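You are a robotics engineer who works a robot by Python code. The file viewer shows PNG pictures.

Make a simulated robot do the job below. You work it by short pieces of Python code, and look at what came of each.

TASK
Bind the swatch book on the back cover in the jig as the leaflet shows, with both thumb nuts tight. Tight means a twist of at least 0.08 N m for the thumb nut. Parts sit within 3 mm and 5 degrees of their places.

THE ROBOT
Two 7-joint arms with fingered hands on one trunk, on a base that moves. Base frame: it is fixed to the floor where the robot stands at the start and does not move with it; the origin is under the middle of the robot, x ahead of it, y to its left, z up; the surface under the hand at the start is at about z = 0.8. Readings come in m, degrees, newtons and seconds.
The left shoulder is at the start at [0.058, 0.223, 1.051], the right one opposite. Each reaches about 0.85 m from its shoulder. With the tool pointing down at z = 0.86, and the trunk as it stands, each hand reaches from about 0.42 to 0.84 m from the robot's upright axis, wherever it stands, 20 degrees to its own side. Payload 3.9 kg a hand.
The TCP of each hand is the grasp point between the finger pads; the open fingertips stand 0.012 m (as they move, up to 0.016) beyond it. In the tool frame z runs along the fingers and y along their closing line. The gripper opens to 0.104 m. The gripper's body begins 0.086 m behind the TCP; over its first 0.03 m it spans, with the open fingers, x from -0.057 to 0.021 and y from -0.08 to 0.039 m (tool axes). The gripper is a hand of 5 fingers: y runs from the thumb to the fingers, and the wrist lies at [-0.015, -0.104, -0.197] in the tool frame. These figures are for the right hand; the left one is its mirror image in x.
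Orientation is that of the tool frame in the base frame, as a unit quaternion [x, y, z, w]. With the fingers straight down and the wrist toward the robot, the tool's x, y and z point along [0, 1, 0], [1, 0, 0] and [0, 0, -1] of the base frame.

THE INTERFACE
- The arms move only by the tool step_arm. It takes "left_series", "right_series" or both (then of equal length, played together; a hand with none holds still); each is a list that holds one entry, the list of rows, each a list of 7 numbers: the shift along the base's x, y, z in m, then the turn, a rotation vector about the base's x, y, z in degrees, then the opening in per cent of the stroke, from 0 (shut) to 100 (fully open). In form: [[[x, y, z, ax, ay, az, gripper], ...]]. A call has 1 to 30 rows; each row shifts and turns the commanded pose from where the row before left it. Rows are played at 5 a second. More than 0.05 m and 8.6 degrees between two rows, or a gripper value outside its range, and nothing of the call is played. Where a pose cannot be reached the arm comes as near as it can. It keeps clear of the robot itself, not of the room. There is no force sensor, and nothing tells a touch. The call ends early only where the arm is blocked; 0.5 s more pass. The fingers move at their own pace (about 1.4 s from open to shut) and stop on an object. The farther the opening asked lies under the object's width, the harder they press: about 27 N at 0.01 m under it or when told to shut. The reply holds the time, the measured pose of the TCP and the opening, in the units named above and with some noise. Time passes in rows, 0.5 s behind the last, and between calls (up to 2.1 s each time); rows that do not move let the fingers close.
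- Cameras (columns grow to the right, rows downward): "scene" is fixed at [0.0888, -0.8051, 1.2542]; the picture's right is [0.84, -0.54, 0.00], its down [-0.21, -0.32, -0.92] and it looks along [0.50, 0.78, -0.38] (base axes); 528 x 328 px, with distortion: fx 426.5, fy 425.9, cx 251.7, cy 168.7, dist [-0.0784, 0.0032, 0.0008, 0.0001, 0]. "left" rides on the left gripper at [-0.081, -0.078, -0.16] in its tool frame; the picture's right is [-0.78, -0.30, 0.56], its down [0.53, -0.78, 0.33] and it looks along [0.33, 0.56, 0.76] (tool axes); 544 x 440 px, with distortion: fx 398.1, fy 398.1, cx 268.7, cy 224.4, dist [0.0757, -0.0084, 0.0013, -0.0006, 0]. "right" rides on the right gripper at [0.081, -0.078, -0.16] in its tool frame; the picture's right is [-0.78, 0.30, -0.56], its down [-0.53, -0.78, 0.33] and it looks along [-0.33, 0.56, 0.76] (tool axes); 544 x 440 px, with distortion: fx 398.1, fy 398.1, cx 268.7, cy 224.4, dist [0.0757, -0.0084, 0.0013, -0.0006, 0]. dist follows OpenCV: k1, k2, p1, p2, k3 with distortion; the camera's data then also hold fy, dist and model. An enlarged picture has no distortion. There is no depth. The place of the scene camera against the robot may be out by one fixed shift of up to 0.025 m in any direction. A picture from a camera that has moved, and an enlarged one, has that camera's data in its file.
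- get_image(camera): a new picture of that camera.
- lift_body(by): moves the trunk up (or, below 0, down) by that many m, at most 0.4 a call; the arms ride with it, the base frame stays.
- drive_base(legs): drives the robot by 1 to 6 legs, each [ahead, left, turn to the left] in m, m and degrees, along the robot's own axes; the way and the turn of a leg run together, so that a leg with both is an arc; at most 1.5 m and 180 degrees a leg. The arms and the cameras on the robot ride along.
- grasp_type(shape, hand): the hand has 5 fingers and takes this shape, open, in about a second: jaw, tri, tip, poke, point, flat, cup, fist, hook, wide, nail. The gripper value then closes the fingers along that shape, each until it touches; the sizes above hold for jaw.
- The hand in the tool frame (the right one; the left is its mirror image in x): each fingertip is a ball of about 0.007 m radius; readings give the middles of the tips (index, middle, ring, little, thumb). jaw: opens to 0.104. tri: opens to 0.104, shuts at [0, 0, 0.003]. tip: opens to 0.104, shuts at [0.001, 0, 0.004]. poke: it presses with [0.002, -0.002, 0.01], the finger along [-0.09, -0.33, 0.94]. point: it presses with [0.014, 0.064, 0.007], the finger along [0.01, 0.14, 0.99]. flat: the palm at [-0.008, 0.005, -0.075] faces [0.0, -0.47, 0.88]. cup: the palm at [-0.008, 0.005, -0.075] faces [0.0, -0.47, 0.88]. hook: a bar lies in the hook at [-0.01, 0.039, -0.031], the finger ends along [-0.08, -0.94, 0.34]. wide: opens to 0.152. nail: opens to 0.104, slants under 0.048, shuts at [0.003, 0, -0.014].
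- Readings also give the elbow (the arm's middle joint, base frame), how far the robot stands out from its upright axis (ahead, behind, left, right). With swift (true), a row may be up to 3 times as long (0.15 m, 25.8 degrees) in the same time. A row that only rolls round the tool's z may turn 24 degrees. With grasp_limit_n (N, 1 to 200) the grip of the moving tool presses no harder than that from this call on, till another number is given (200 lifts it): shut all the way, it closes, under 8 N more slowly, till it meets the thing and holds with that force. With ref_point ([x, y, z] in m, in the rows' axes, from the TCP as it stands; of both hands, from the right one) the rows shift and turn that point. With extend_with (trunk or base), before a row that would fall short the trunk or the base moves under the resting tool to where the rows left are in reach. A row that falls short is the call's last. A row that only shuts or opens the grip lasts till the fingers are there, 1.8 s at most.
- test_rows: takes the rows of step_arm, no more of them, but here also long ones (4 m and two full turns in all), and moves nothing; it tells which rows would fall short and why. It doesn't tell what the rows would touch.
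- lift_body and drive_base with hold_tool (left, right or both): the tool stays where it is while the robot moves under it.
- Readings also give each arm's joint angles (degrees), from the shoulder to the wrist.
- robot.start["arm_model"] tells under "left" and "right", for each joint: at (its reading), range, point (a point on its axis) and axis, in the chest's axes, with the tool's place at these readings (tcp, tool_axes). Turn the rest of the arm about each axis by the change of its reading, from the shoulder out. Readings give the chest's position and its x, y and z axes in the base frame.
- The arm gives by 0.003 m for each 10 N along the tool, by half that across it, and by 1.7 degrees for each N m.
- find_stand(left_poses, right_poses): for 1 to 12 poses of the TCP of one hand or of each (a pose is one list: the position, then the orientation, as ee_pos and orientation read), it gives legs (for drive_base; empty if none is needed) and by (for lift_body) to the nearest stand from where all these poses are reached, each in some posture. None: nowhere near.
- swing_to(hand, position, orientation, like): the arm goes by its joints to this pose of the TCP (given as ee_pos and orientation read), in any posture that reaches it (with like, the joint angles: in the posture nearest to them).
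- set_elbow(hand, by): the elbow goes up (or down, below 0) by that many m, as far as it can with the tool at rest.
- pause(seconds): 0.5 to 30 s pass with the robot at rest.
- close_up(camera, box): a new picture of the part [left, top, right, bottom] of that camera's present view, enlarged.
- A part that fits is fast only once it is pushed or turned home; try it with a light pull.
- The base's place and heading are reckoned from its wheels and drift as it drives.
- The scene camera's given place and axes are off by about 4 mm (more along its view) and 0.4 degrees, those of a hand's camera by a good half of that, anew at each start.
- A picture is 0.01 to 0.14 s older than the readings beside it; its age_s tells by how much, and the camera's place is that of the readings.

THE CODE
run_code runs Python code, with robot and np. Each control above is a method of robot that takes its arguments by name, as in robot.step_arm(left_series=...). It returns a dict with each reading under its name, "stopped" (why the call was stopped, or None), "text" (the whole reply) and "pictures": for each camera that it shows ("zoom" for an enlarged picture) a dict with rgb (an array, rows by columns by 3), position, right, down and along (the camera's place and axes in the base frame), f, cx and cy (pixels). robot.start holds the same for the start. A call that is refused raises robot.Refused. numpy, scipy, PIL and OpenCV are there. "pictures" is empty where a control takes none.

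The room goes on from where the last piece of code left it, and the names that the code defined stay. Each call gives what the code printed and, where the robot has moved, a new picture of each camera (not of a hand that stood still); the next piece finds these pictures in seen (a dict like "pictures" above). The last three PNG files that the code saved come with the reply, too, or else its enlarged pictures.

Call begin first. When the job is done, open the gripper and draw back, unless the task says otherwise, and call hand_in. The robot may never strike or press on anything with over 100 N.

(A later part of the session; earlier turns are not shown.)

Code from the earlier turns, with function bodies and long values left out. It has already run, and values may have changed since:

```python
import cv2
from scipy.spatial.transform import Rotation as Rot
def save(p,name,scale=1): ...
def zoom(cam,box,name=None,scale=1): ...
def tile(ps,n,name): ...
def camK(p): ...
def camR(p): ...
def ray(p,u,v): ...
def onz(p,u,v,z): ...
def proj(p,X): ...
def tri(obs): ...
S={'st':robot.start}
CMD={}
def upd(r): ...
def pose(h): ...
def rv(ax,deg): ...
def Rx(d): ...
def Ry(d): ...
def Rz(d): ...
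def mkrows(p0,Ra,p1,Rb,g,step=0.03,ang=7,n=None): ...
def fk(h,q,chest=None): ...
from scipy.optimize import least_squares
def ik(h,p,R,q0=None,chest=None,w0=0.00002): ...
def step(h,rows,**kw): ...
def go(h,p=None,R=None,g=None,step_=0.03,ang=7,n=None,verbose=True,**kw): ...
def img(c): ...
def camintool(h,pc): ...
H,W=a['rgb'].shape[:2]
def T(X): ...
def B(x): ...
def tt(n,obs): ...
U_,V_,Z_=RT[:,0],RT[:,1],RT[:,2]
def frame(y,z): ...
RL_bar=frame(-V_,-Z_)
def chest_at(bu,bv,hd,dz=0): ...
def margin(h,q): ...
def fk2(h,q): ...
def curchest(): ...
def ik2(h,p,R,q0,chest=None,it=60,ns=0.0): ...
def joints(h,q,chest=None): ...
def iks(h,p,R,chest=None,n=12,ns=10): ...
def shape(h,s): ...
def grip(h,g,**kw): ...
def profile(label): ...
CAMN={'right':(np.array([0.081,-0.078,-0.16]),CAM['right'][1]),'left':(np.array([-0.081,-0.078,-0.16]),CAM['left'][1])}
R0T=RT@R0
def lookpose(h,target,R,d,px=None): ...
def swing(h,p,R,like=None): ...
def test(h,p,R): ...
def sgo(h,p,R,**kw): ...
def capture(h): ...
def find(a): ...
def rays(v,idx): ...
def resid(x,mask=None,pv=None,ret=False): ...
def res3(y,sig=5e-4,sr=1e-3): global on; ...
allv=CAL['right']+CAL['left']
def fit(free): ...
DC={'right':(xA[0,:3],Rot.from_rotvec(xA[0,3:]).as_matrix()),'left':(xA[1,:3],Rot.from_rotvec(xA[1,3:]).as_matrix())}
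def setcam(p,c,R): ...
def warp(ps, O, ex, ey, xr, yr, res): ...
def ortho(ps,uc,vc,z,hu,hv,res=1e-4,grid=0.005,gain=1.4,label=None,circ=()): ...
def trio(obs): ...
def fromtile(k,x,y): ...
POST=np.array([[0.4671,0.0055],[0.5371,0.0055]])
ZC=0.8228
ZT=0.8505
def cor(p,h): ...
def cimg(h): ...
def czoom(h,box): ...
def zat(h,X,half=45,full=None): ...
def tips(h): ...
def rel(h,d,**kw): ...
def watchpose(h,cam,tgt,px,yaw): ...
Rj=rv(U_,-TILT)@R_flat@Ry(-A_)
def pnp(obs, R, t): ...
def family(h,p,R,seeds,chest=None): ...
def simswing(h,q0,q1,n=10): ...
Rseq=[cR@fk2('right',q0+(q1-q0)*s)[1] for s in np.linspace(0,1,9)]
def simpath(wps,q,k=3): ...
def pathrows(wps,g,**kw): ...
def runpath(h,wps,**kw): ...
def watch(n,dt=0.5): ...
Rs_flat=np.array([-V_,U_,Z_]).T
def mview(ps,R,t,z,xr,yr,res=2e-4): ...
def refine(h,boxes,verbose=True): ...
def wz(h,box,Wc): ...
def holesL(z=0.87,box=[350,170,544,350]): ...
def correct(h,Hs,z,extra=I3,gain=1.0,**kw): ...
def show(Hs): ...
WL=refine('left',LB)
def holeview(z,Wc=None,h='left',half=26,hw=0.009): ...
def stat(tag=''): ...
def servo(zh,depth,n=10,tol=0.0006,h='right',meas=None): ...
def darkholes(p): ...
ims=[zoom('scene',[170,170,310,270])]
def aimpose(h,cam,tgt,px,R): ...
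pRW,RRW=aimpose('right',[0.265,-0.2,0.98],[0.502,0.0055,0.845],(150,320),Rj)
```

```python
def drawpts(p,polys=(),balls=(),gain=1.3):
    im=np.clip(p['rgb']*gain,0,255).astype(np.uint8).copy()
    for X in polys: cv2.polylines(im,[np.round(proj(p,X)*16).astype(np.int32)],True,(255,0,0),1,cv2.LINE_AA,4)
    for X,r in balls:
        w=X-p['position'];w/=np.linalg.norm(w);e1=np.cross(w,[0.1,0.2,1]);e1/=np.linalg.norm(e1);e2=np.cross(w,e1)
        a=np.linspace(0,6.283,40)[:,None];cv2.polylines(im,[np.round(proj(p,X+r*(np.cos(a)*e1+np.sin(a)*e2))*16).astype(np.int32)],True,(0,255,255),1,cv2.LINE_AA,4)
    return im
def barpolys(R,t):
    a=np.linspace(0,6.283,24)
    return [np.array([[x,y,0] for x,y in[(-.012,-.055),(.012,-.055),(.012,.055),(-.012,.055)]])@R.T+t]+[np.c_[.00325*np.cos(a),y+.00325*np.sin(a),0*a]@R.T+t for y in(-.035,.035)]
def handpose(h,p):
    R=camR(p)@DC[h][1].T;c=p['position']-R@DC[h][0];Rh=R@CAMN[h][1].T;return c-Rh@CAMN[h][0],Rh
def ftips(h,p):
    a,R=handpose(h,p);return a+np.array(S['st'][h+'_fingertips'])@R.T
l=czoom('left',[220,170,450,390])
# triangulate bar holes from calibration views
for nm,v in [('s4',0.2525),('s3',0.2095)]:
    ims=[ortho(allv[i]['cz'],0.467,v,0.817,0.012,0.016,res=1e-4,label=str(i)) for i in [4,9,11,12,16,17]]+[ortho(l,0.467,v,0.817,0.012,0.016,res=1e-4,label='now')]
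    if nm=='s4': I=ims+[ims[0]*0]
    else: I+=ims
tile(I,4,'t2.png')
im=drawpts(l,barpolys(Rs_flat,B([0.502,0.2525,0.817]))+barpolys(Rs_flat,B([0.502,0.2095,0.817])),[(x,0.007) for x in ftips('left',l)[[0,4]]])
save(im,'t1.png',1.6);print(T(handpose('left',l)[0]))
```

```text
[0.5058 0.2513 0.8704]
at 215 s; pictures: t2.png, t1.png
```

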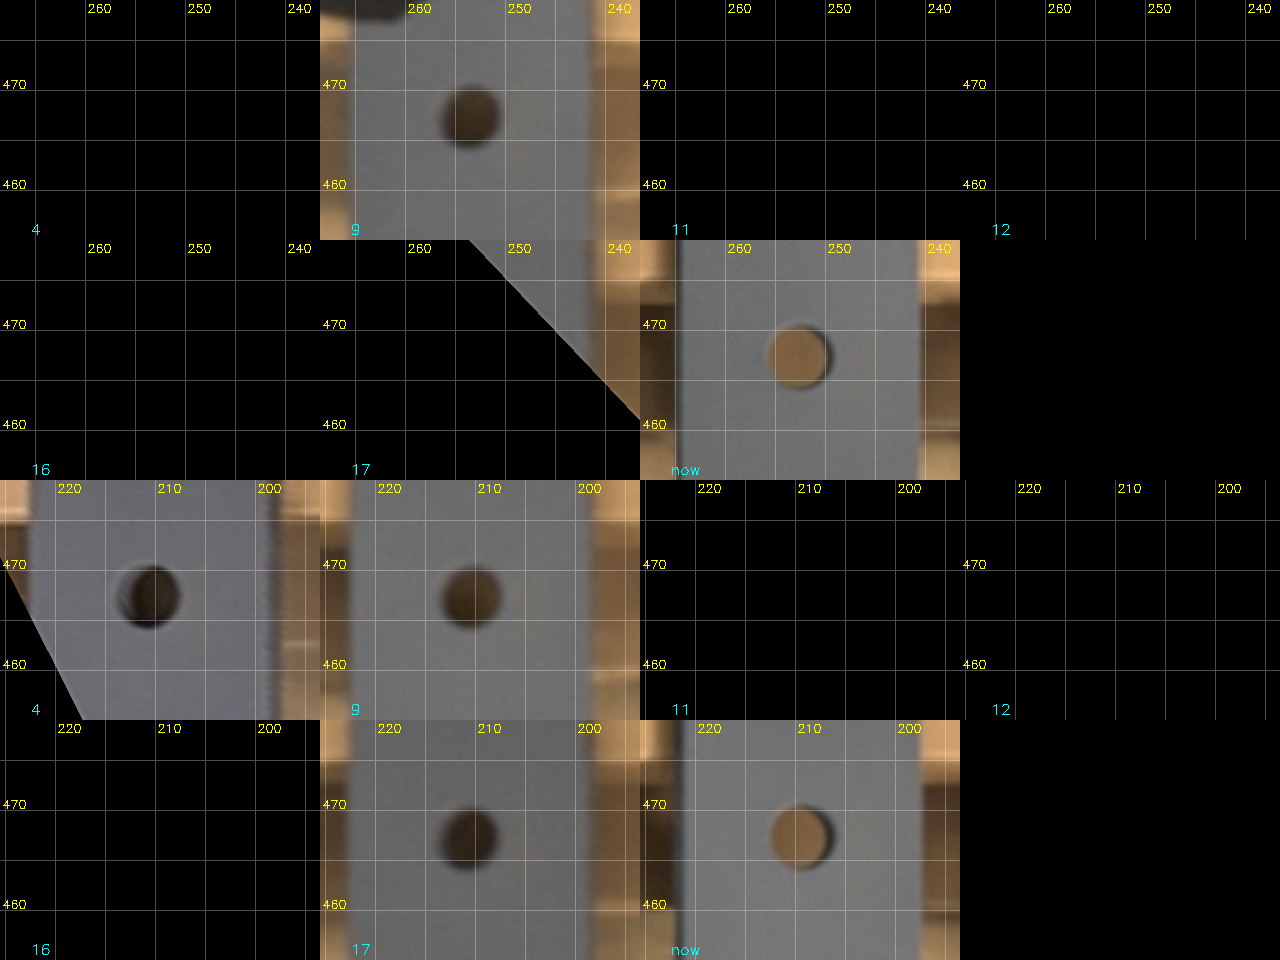

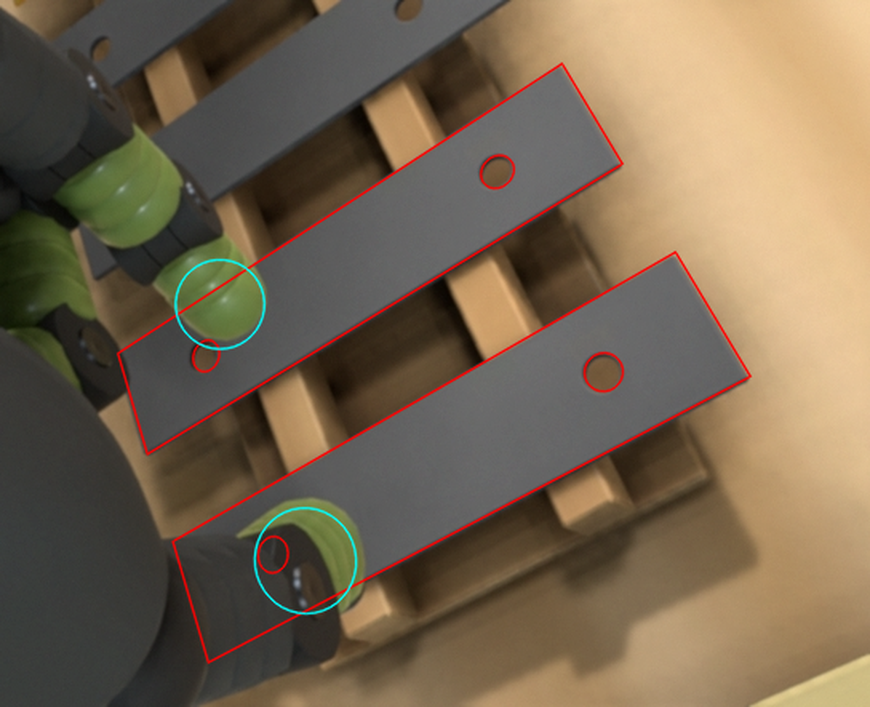

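```python
BARV=[0.2535,0.2105,0.1675,0.1245,0.0815];BARU=0.5022;BARZ=0.817
CMD['left']=(B([0.5052,0.2521,0.8702]),RL_bar)
go('left',B([BARU,BARV[0]+0.0005,0.835]),RL_bar,step_=0.01)
l1=czoom('left',[220,220,420,390])
im1=drawpts(l1,barpolys(Rs_flat,B([BARU,BARV[0],BARZ]))+barpolys(Rs_flat,B([BARU,BARV[1],BARZ])),[(x,0.007) for x in ftips('left',l1)[[0,4]]]);print(T(handpose('left',l1)[0]))
go('left',B([BARU,BARV[0]+0.0005,0.8205]),RL_bar,step_=0.004)
l2=czoom('left',[220,220,420,390])
im2=drawpts(l2,barpolys(Rs_flat,B([BARU,BARV[0],BARZ]))+barpolys(Rs_flat,B([BARU,BARV[1],BARZ])),[(x,0.007) for x in ftips('left',l2)[[0,4]]]);print(T(handpose('left',l2)[0]),T(ftips('left',l2))[[0,4]])
tile([im1,im2,czoom('right',[170,365,260,438]),zoom('scene',[170,150,258,205])],2,'t1.png')
```

```text
left at [0.5491 0.1141 0.8359] err [-0.0017 -0.0013  0.0009] [-0.  -0.1 -0.2] open 0.0296 q [77.0, 36.9, -55.0, 38.0, 99.4, -93.9, -91.9]
[0.5022 0.2536 0.8354]
left at [0.55   0.1153 0.8194] err [-0.0008 -0.0001 -0.0011] [-0.  -0.1 -0.1] open 0.0296 q [75.6, 36.5, -54.7, 37.2, 99.1, -92.8, -93.1]
[0.5018 0.2539 0.8206] [[0.5019 0.233  0.816 ]
 [0.5018 0.276  0.8175]]
at 217 s; pictures: scene, left, t1.png
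```

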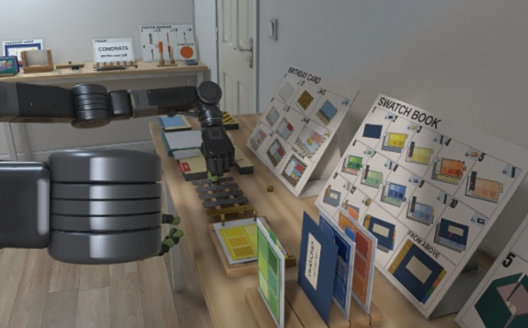

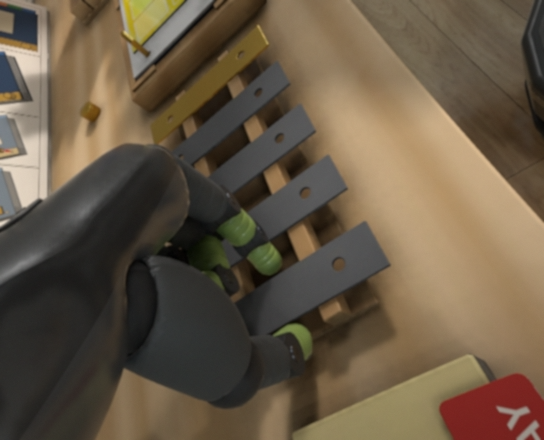

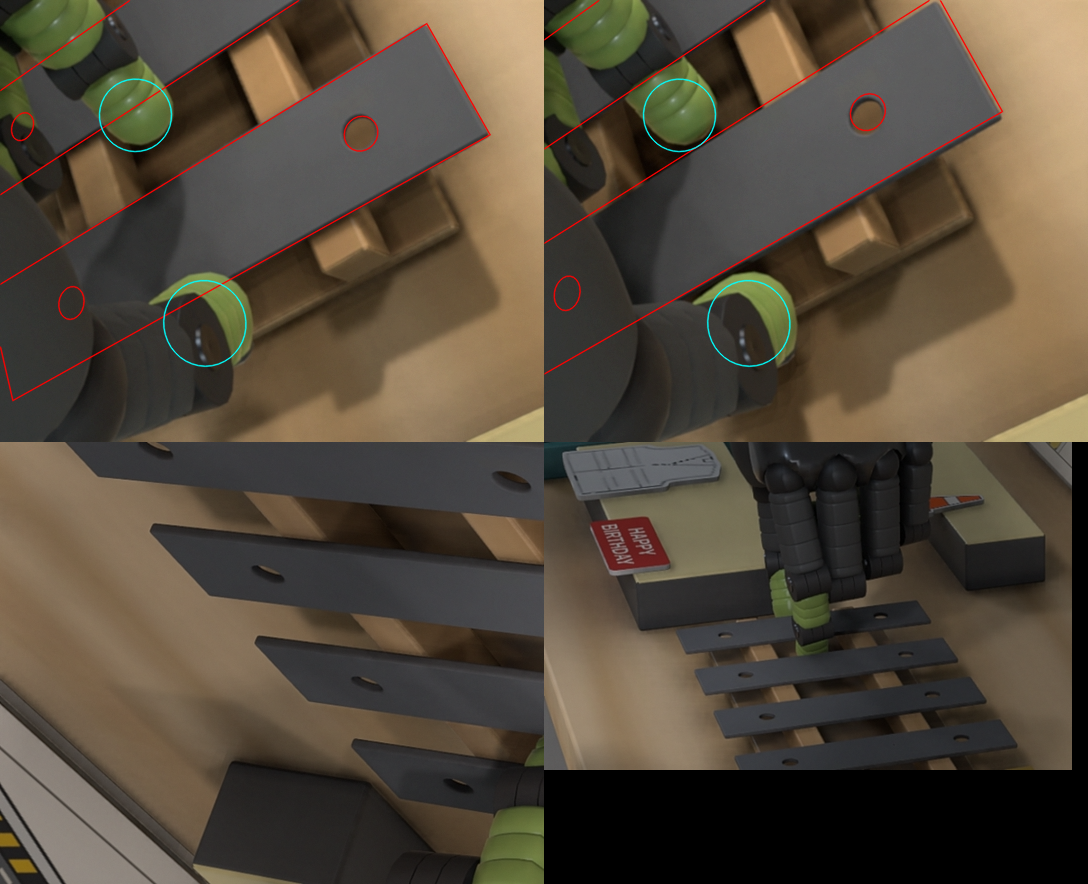

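```python
r=grip('left',0,grasp_limit_n=6);r=upd(robot.pause(seconds=1.0));print(r['left_opening'],r['left_fingertips'])
l1=czoom('left',[220,200,420,370]);s1=zoom('scene',[170,150,258,205])
rel('left',[0,0,0.015],step_=0.004);print(S['st']['left_fingertips'])
l2=czoom('left',[220,200,420,370]);s2=zoom('scene',[170,150,258,205])
tile([l1,l2,s1,s2],2,'t1.png')
```

```text
0.0216 [[0.0003, 0.016, 0.0045], [0.0084, -0.0031, -0.0586], [0.0247, -0.0054, -0.0647], [0.0365, -0.0059, -0.0705], [-0.0004, -0.018, 0.0031]]
left at [0.55   0.1169 0.8357] err [-0.0008  0.0015  0.0002] [-0.  -0.1 -0.1] open 0.0216 q [76.7, 37.1, -54.3, 38.2, 99.0, -94.1, -91.9]
[[0.0003, 0.016, 0.0045], [0.0074, -0.0017, -0.0589], [0.0247, -0.0054, -0.0647], [0.0372, -0.0054, -0.0712], [-0.0004, -0.018, 0.0031]]
at 220 s; pictures: scene, left, t1.png
```

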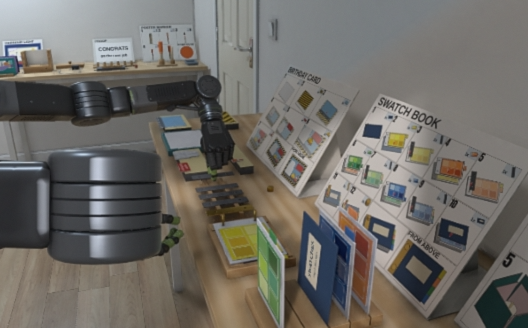

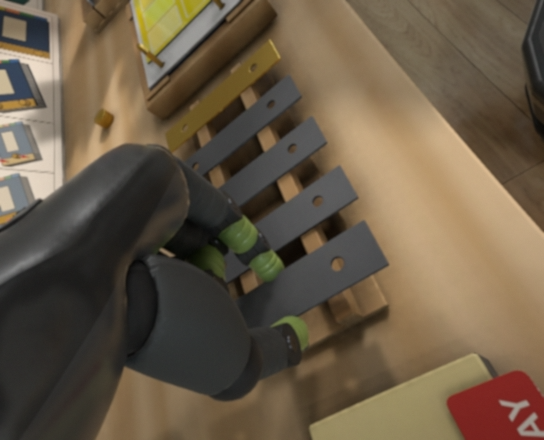

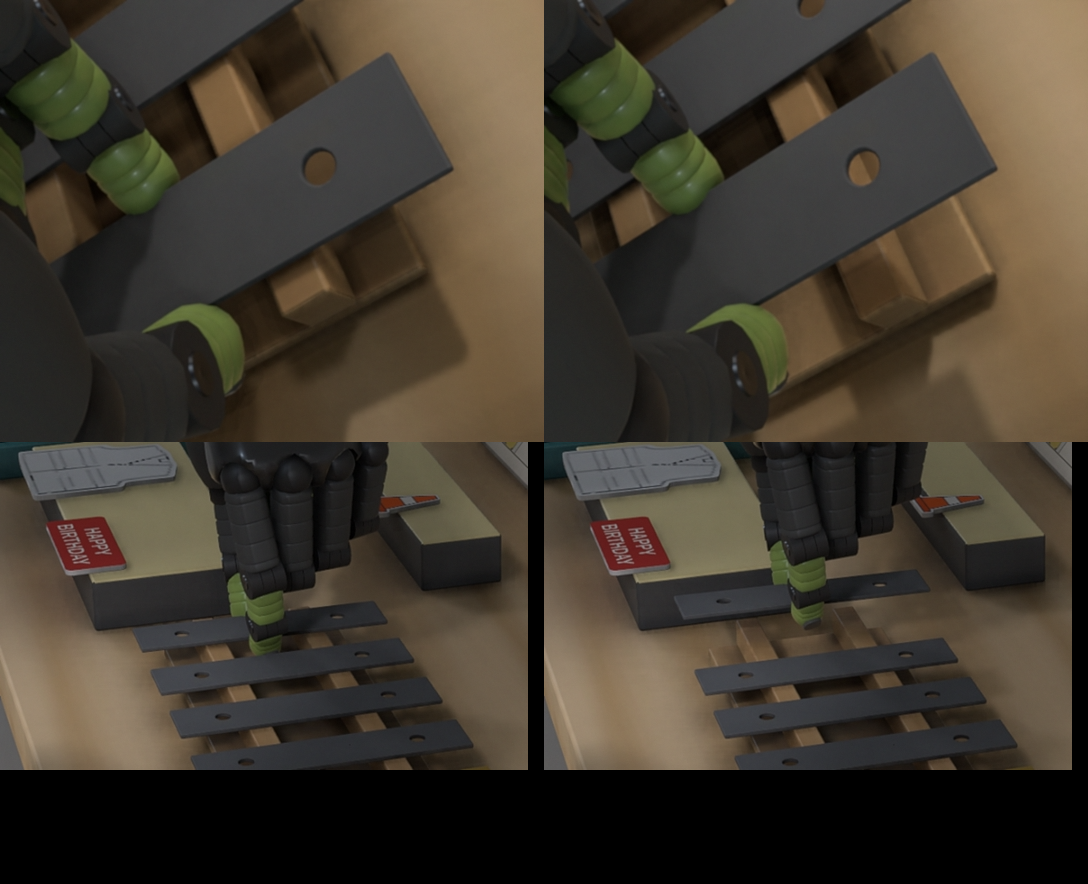

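```python
go('left',B([BARU,BARV[0],0.88]),RL_bar,step_=0.012)
go('left',B([BARU,0.006,0.88]),RL_bar,step_=0.02)
go('left',B([BARU,0.006,0.864]),RL_bar,step_=0.008)
upd(robot.pause(seconds=0.5))
l=czoom('left',[220,200,420,370]);WR=refine('right',[[0,240,200,402],[0,310,160,440]]);rr=wz('right',[70,270,250,416],WR)
def postballs(z=ZT): return [(B([*POST[k],z]),0.0014) for k in(0,1)]
hp,hR=handpose('left',l);print(T(hp))
tb=hp+B([0.0003,-0.0003,-0.0036])
tile([drawpts(l,barpolys(Rs_flat,tb),postballs()),drawpts(rr,barpolys(Rs_flat,tb),postballs())],2,'t1.png')
```

```text
left at [0.5496 0.1142 0.8805] err [-0.0011 -0.0007  0.0005] [-0.  -0.1 -0.1] open 0.0216 q [80.1, 38.1, -53.2, 41.1, 98.7, -97.7, -87.6]
left at [ 0.4858 -0.1251  0.8804] err [-0.0008 -0.0009  0.0004] [ 0.1 -0.1 -0.1] open 0.0216 q [77.4, 22.6, -57.6, 60.9, 93.9, -82.6, -58.0]
left at [ 0.4852 -0.1251  0.8645] err [-0.0014 -0.0009  0.0005] [-0.  -0.1 -0.2] open 0.0191 q [75.9, 22.5, -57.7, 60.5, 93.3, -81.5, -59.1]
few landmarks 7
[0.5016 0.0059 0.8645]
at 227 s; pictures: scene, left, t1.png
```

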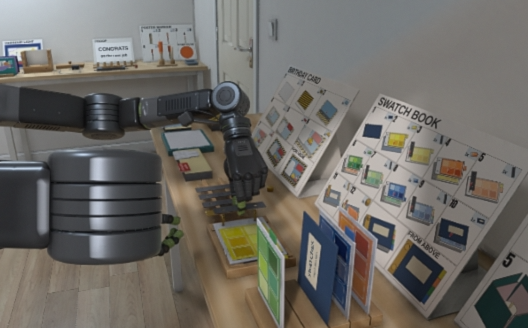

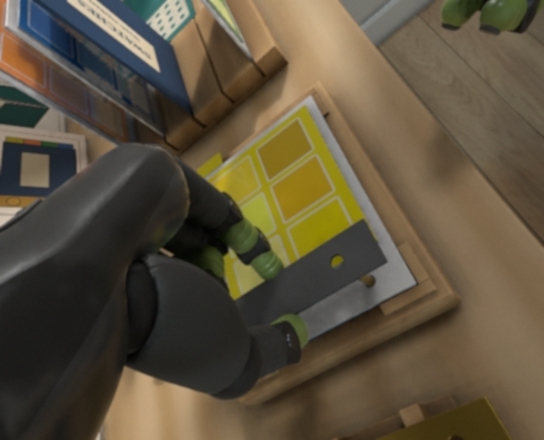

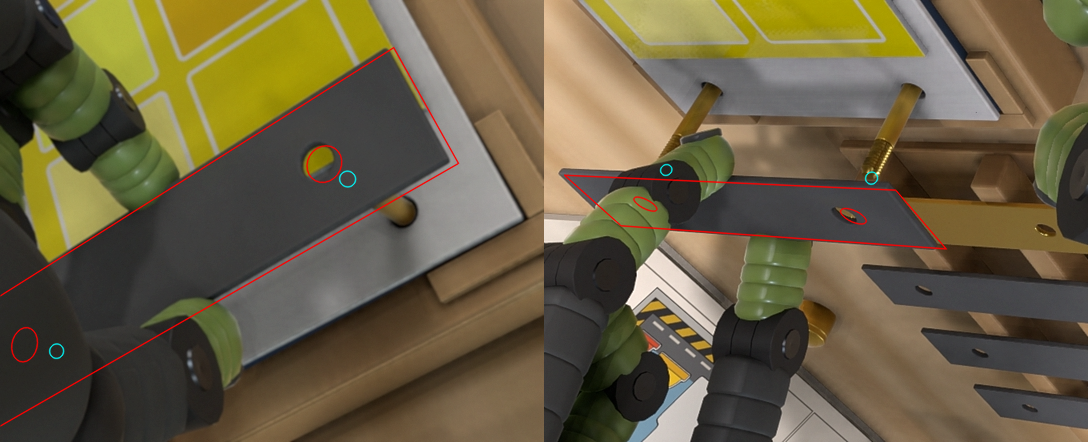

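```python
from scipy.ndimage import map_coordinates,gaussian_filter
def barsamples(cm,th,which):
    out=[]
    def seg(p0,p1,ns,n):
        p0=np.array(p0,float);p1=np.array(p1,float);d=(p1-p0)/np.linalg.norm(p1-p0)
        for s in np.linspace(0,1,n):
            m=np.r_[p0+(p1-p0)*s,0];z=-th if (cm-m)[:2]@ns>0 else 0
            out.append((m+[0,0,z],np.r_[d,0]))
    for w in which:
        if w[0]=='L': seg([w[1]*.012,w[2]],[w[1]*.012,w[3]],np.array([w[1],0]),int(abs(w[3]-w[2])/0.002)+1)
        if w[0]=='E': seg([w[2],w[1]*.055],[w[3],w[1]*.055],np.array([0,w[1]]),10)
        if w[0]=='H':
            for a in np.linspace(0,6.283,24,endpoint=False):
                rdir=np.array([np.cos(a),np.sin(a),0]);m=np.array([0,w[1]*.035,0])+.00325*rdir;v=cm-m;v=v/np.linalg.norm(v)
                if v@rdir>0.1: out.append((m,np.array([-rdir[1],rdir[0],0])))
    return out
def fitedges(items,R,t,ranges=(2.5,1.5,0.8,0.5),prior=(0.06,0.004)):
    R0_,t0_=R.copy(),t.copy()
    for rng_ in ranges:
        obs=[]
        for p,fn in items:
            if '_s' not in p: p['_s']=[gaussian_filter(p['rgb'][...,c].astype(float),1.0) for c in range(3)]
            sm=fn(R.T@(p['position']-t));M=np.array([s[0] for s in sm]);D=np.array([s[1] for s in sm])
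            X=M@R.T+t;uv=proj(p,X);tg=proj(p,X+1e-4*D@R.T)-uv;tg/=np.linalg.norm(tg,axis=1)[:,None];nr=np.c_[-tg[:,1],tg[:,0]]
            ppm=p['f']/np.linalg.norm(t-p['position'])*1e-3;r=rng_*ppm+1;ss=np.arange(-r,r+.01,0.25)
            pts=uv[:,None,:]+ss[None,:,None]*nr[:,None,:]
            prof=np.mean([[map_coordinates(c,[(pts+k*tg[:,None,:])[...,1],(pts+k*tg[:,None,:])[...,0]],order=1,mode='nearest') for c in p['_s']] for k in(-1.5,0,1.5)],0)
            g=np.linalg.norm(np.gradient(prof,0.25,axis=2),axis=0);gw=np.sqrt(g)*np.exp(-0.5*(ss/r)**2)
            gw[:,1:-1]*=(g[:,1:-1]>=g[:,2:])&(g[:,1:-1]>=g[:,:-2]);gw[:,0]=gw[:,-1]=0
            k=gw.argmax(1);hh,ww=p['rgb'].shape[:2]
            ok=(g[np.arange(len(k)),k]>2.0)&(gw.max(1)>0)&(uv[:,0]>3)&(uv[:,0]<ww-3)&(uv[:,1]>3)&(uv[:,1]<hh-3)
            obs.append((p,M[ok],(uv+ss[k][:,None]*nr)[ok],nr[ok],ppm))
        def f(x):
            Rr=Rot.from_rotvec(x[:3]).as_matrix()@R0_;tt_=t0_+x[3:]
            return np.concatenate([((proj(p,M@Rr.T+tt_)-q)*nr).sum(1)/ppm/0.15 for p,M,q,nr,ppm in obs if len(M)]+[x[:3]/prior[0],x[3:]/prior[1]])
        s=least_squares(f,np.r_[Rot.from_matrix(R@R0_.T).as_rotvec(),t-t0_],loss='cauchy' if rng_<2 else 'soft_l1',f_scale=1.5,x_scale=[.02,.02,.02,.001,.001,.001])
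        R=Rot.from_rotvec(s.x[:3]).as_matrix()@R0_;t=t0_+s.x[3:]
    return R,t,(len(s.fun),round(float(np.median(np.abs(s.fun))*0.15),3))
WLb=[('L',1,-.053,-.012),('L',-1,-.053,-.012),('E',-1,-.011,.011),('H',-1)]
WRb=[('L',1,-.052,0.005),('L',1,0.042,0.053),('L',-1,-.053,-.012),('E',-1,-.011,.011),('E',1,0.004,.011),('H',-1)]
def measbar(th=0.002,guess=None,name='t1.png'):
    l=czoom('left',[220,200,420,370]);rr=wz('right',[70,270,250,416],WR)
    hp,hR=handpose('left',l)
    R,t=(hR@guess[0],hp+hR@guess[1]) if guess else (hR@RL_bar.T@Rs_flat,hp+hR@RL_bar.T@B([0.0008,0,-0.0036]))
    R,t,e=fitedges([(l,lambda c:barsamples(c,th,WLb)),(rr,lambda c:barsamples(c,th,WRb))],R,t)
    Hs=np.array([T(t+R@[0,y,-th/2]) for y in(-.035,.035)])
    if name: tile([drawpts(l,barpolys(R,t),postballs()),drawpts(rr,barpolys(R,t),postballs())],2,name)
    print('fit',e,'rot',T(np.degrees(Rot.from_matrix(R@Rs_flat.T).as_rotvec())).round(1),'hand',T(hp));show(Hs)
    return Hs,(hR.T@R,hR.T@(t-hp)),R
Hs,G,Rb=measbar()
```

```text
fit (145, 0.074) rot [1.2 0.1 0.1] hand [0.5016 0.0059 0.8645]
err mm [[0.82, -0.96], [0.82, -0.79]] z [0.8607 0.8606]
at 227 s; pictures: t1.png
```

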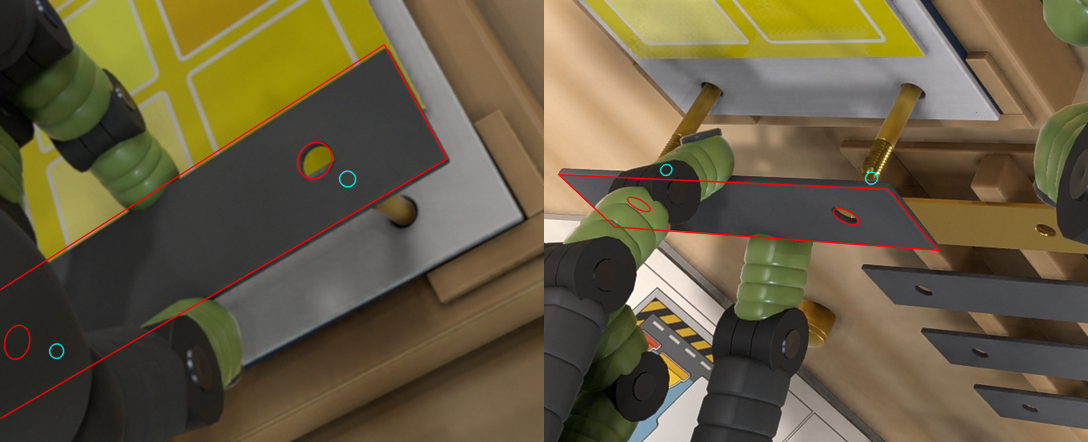

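```python
correct('left',Hs,0.8535,step_=0.003);upd(robot.pause(seconds=0.5))
Hs,G,Rb=measbar(guess=G)
a=zat('left',B([*POST[0],ZT]));b=wz('right',[140,290,230,363],WR)
tile([drawpts(a,[],postballs()+postballs(ZC+0.002)),drawpts(b,[],postballs())],2,'t2.png')
```

```text
fit (146, 0.098) rot [1.2 0.1 0.2] hand [0.5007 0.0077 0.8569]
err mm [[-0.08, 0.86], [-0.08, 1.16]] z [0.8534 0.8532]
at 228 s; pictures: scene, left, t1.png, t2.png
```

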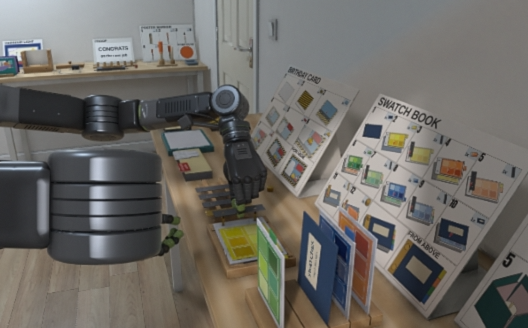

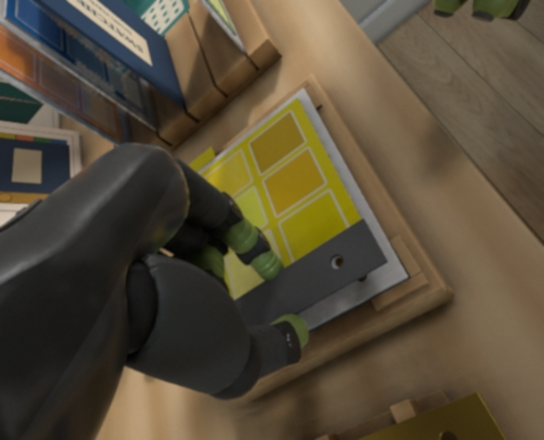

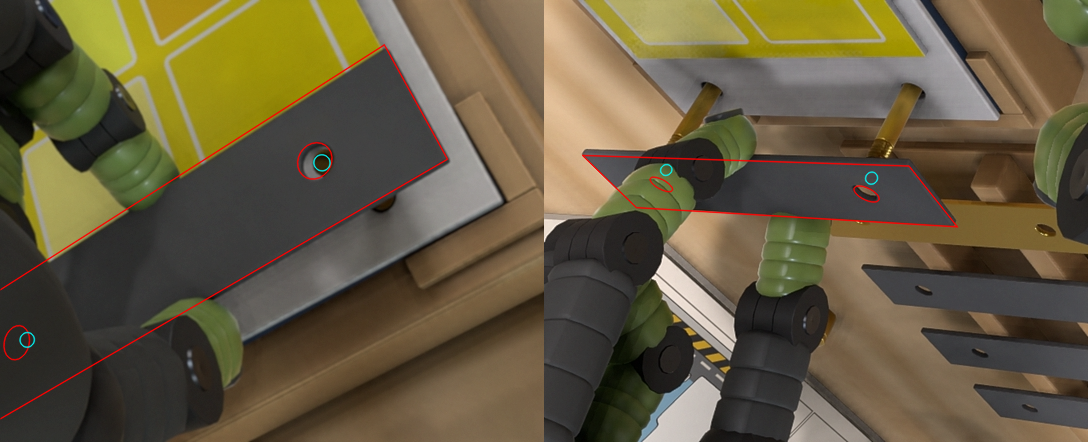

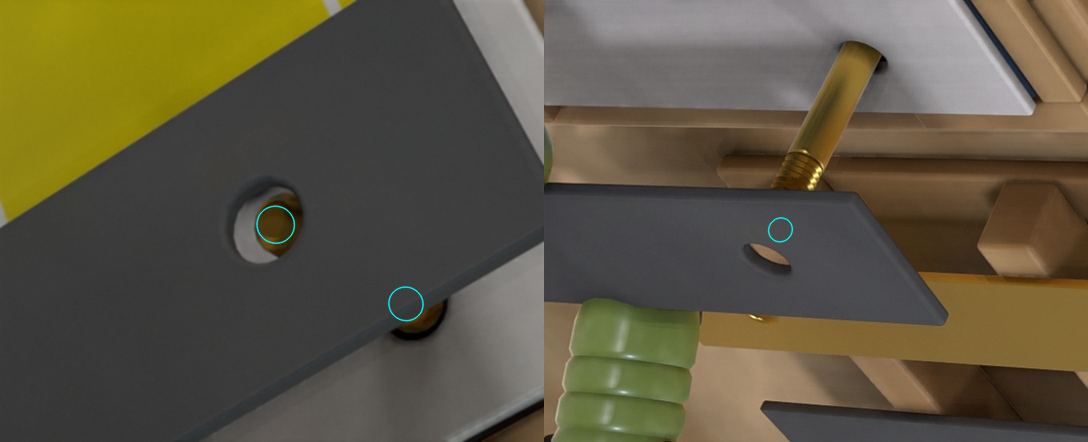

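```python
print('near post base',tri([(a,418,311),(b,862-W,55)]))
rel('left',[0,-0.0008,0],verbose=False)
rel('left',[0,0,-0.008],step_=0.002,verbose=False)
Hs,G,Rb=measbar(guess=G,name=None)
b1=wz('right',[70,270,250,416],WR)
rel('left',[0,0,-0.009],step_=0.003)
Hs,G,Rb=measbar(guess=G,name=None)
tile([b1,wz('right',[70,270,250,416],WR),zoom('scene',[190,180,278,235]),czoom('left',[220,200,420,370])],2,'t1.png')
```

```text
near post base (array([ 0.4529, -0.1153,  0.8241]), [0.0008, 0.0008])
fit (115, 0.084) rot [-0.2  0.4  1.1] hand [0.5011 0.0069 0.85  ]
err mm [[2.24, -0.22], [2.22, 1.12]] z [0.8456 0.8451]
left at [ 0.4858 -0.1228  0.8396] err [-0.0001  0.0011 -0.0002] [-0.  -0.1 -0. ] open 0.0126 q [73.7, 22.2, -57.8, 59.4, 92.5, -79.9, -61.2]
fit (68, 0.114) rot [-5.  -0.5  0.2] hand [0.5013 0.0067 0.84  ]
err mm [[3.83, -2.23], [3.83, -1.91]] z [0.8353 0.8359]
at 231 s; pictures: scene, left, t1.png
```

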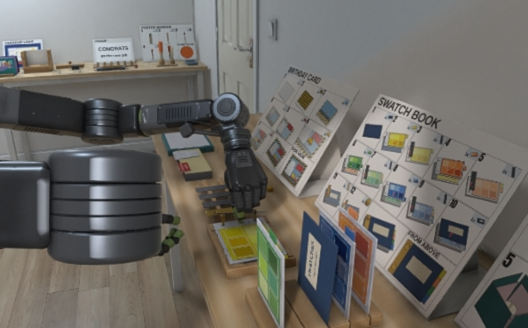

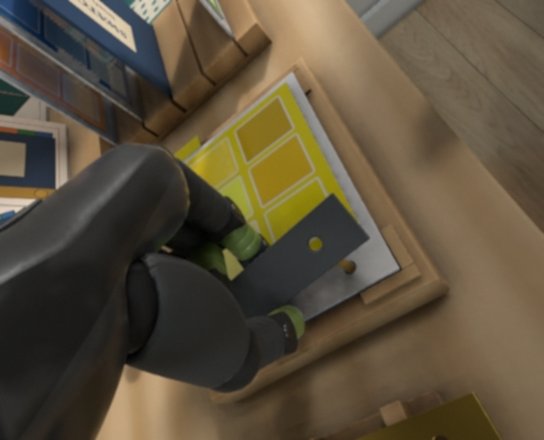

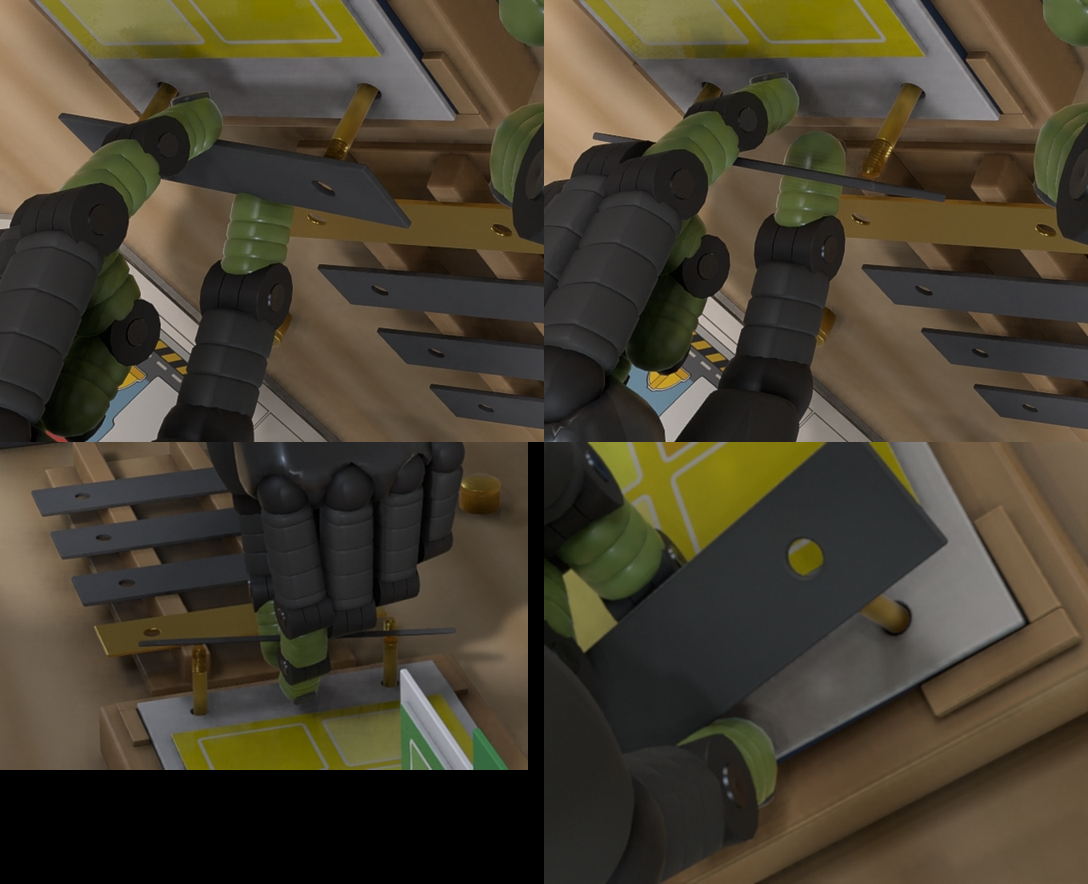

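```python
print(S['st']['left_fingertips'],S['st']['left_opening'])
r1=wz('right',[70,290,160,363],WR);r2=wz('right',[135,290,225,363],WR);l1=czoom('left',[200,180,400,342]);s1=zoom('scene',[200,185,288,240])
tile([r1,r2,l1,s1],2,'t1.png');save(b1,'t2.png',2)
```

```text
[[-0.0004, 0.0107, 0.0039], [0.0087, -0.0049, -0.0524], [0.0252, -0.0063, -0.0601], [0.0354, -0.0081, -0.0657], [0.0001, -0.0127, 0.0027]] 0.0126
at 231 s; pictures: t1.png, t2.png
```

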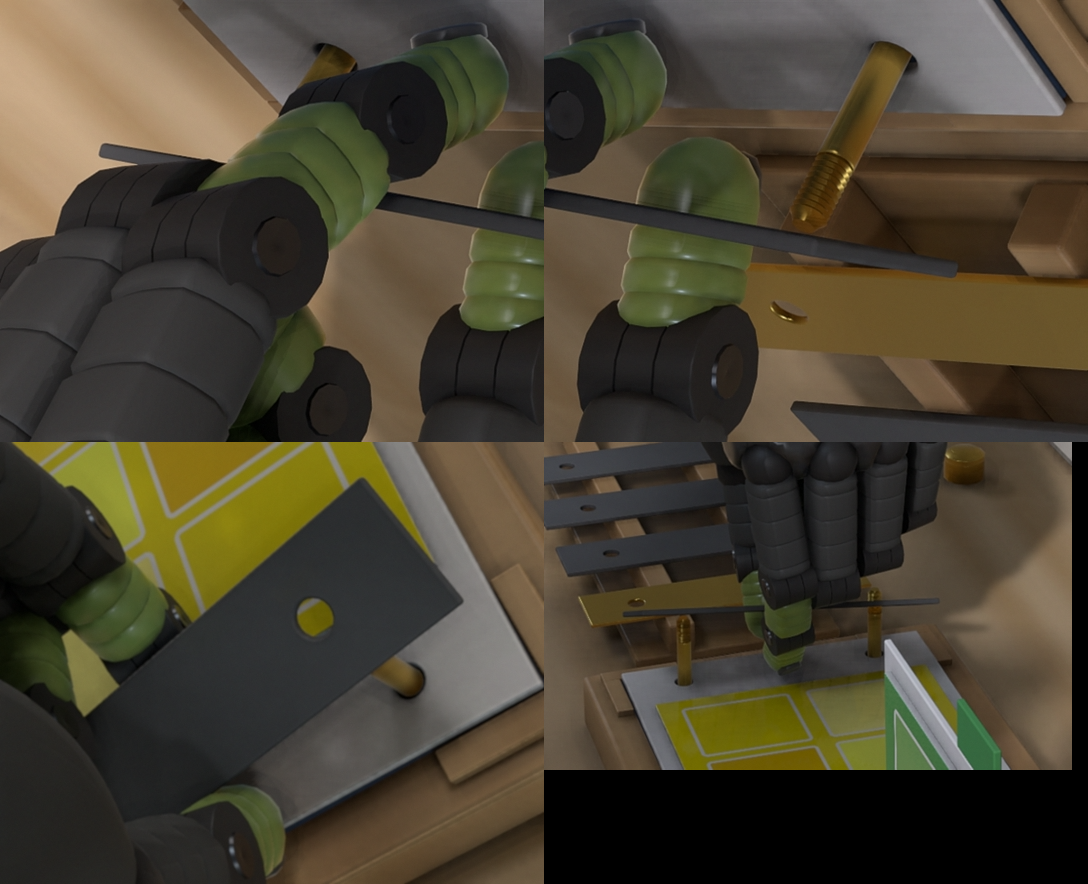

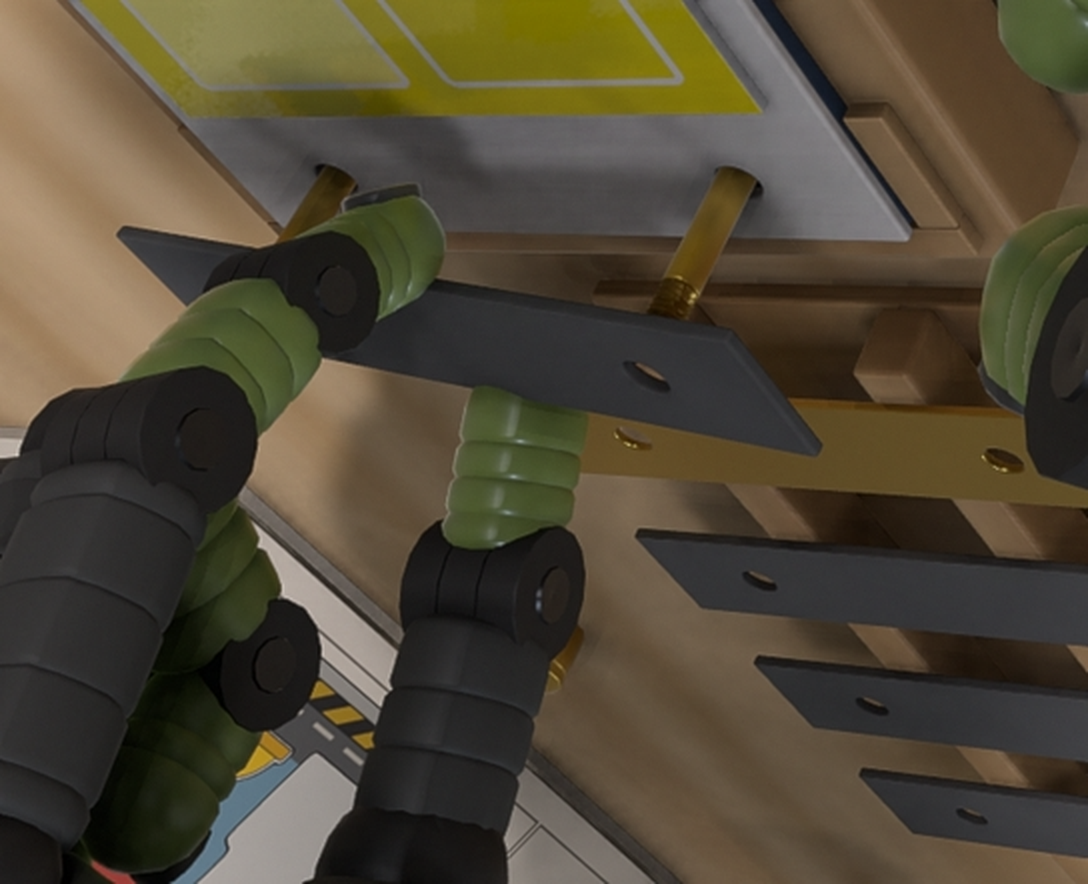

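```python
ims=[]
for i in range(4):
    rel('left',[0,0,0.003],step_=0.0015,verbose=False);print(S['st']['left_opening'])
    ims.append(zoom('scene',[200,178,288,233]))
ims+=[wz('right',[70,270,250,416],WR),czoom('left',[200,180,400,342])]
tile(ims,2,'t1.png')
```

```text
0.01
0.01
0.01
0.01
at 235 s; pictures: scene, left, t1.png
```

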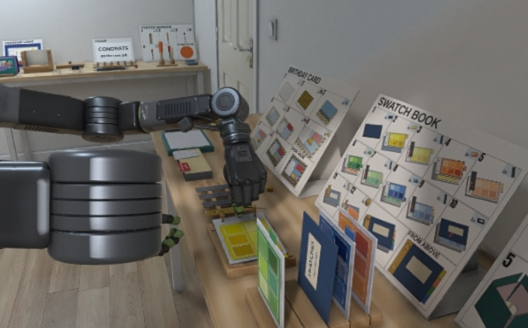

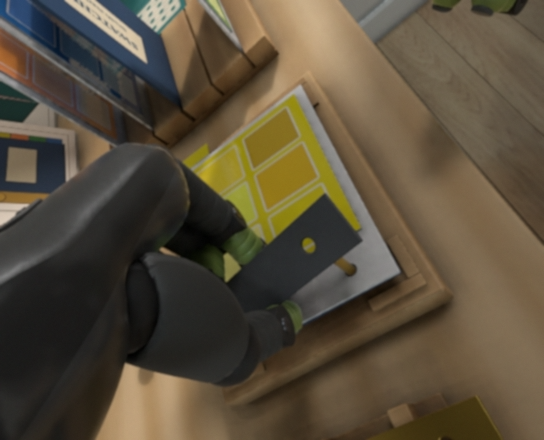

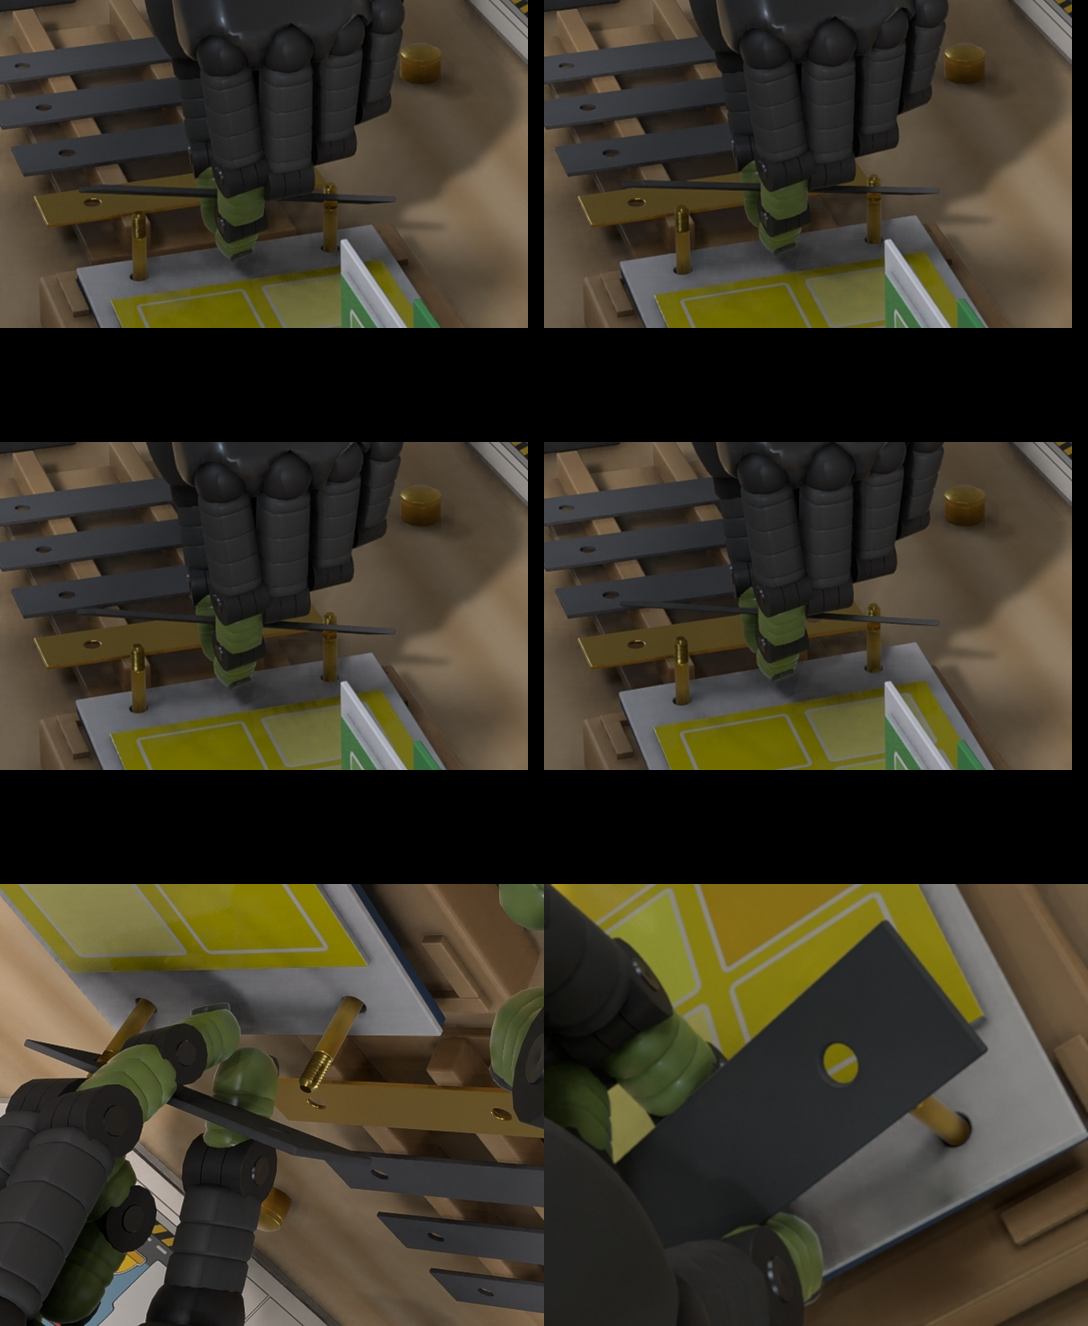

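```python
ims=[]
for i in range(3):
    rel('left',[0,0,-0.003],step_=0.0015,verbose=False);print(S['st']['left_opening'])
    ims.append(zoom('scene',[200,178,288,233]))
rr=wz('right',[70,270,250,416],WR);l=czoom('left',[200,180,420,360])
ims+=[zoom('scene',[195,205,305,280]),drawpts(rr,[],postballs()),drawpts(l,[],postballs())]
tile(ims,2,'t1.png');print(T(CMD['left'][0]))
```

```text
0.01
0.0099
0.0072
[0.5014 0.0061 0.8428]
at 239 s; pictures: scene, left, t1.png
```

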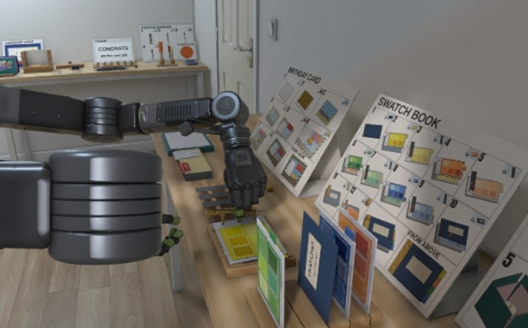

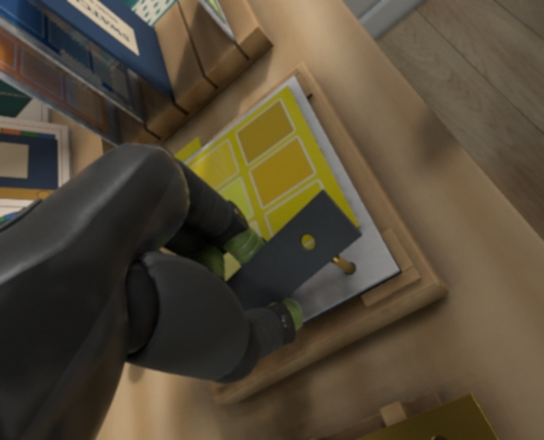

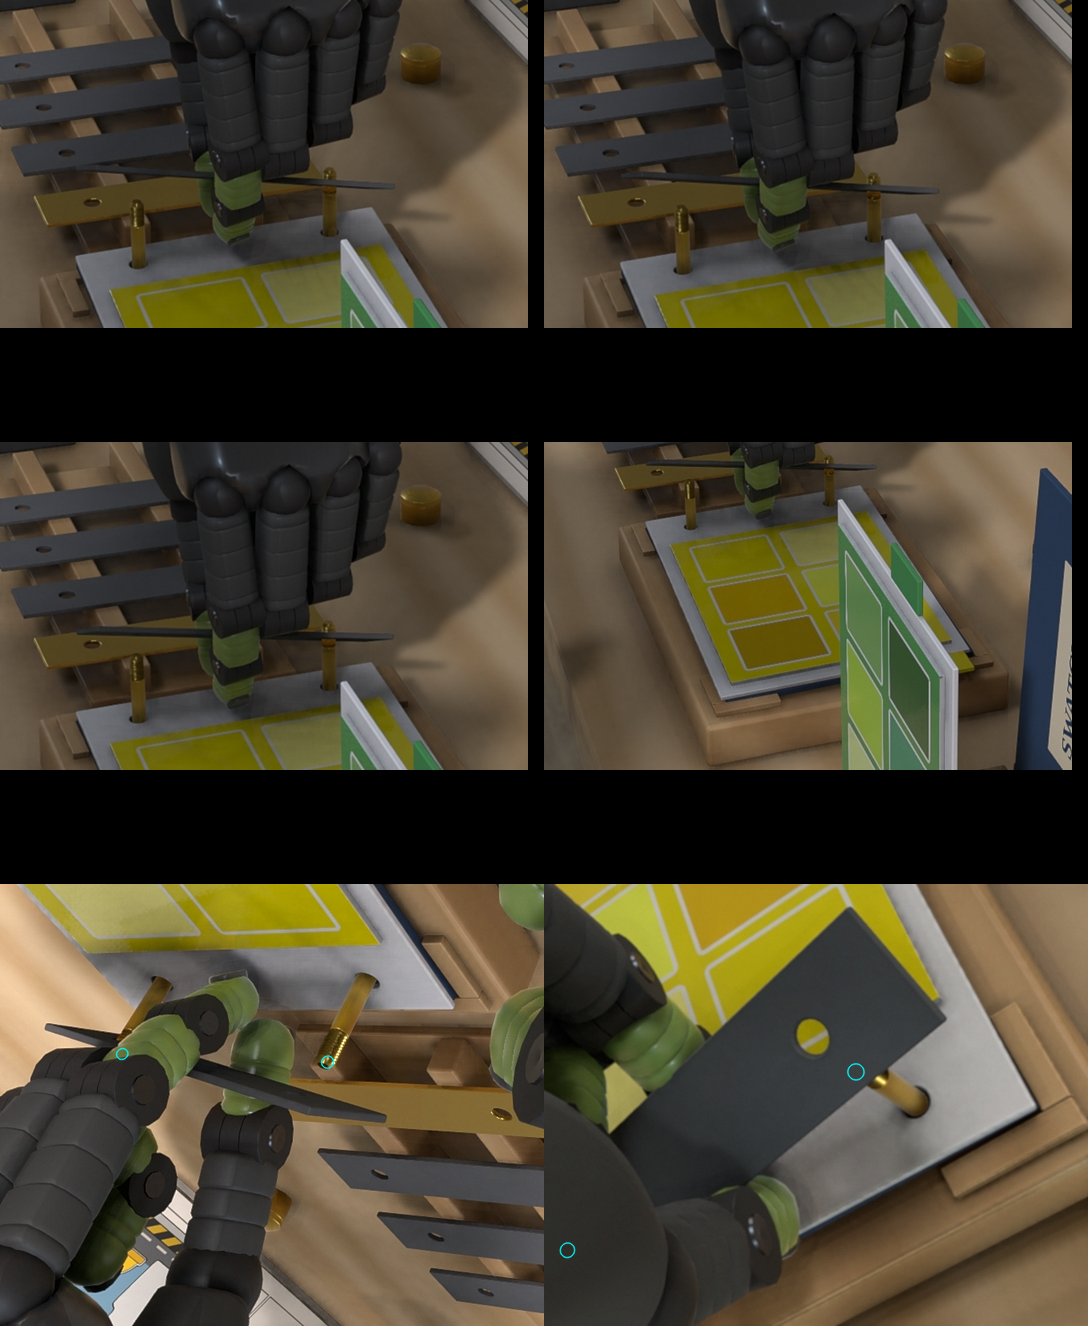

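```python
def look3():
    return [zoom('scene',[200,178,288,233]),drawpts(wz('right',[70,270,250,416],WR),[],postballs()),drawpts(czoom('left',[200,180,420,360]),[],postballs())]
ims=[]
for g in [11,15]:
    grip('left',g);r=upd(robot.pause(seconds=0.5));print(r['left_opening']);ims+=look3()
tile(ims,3,'t1.png')
```

```text
0.0088
0.0169
at 241 s; pictures: scene, left, t1.png
```

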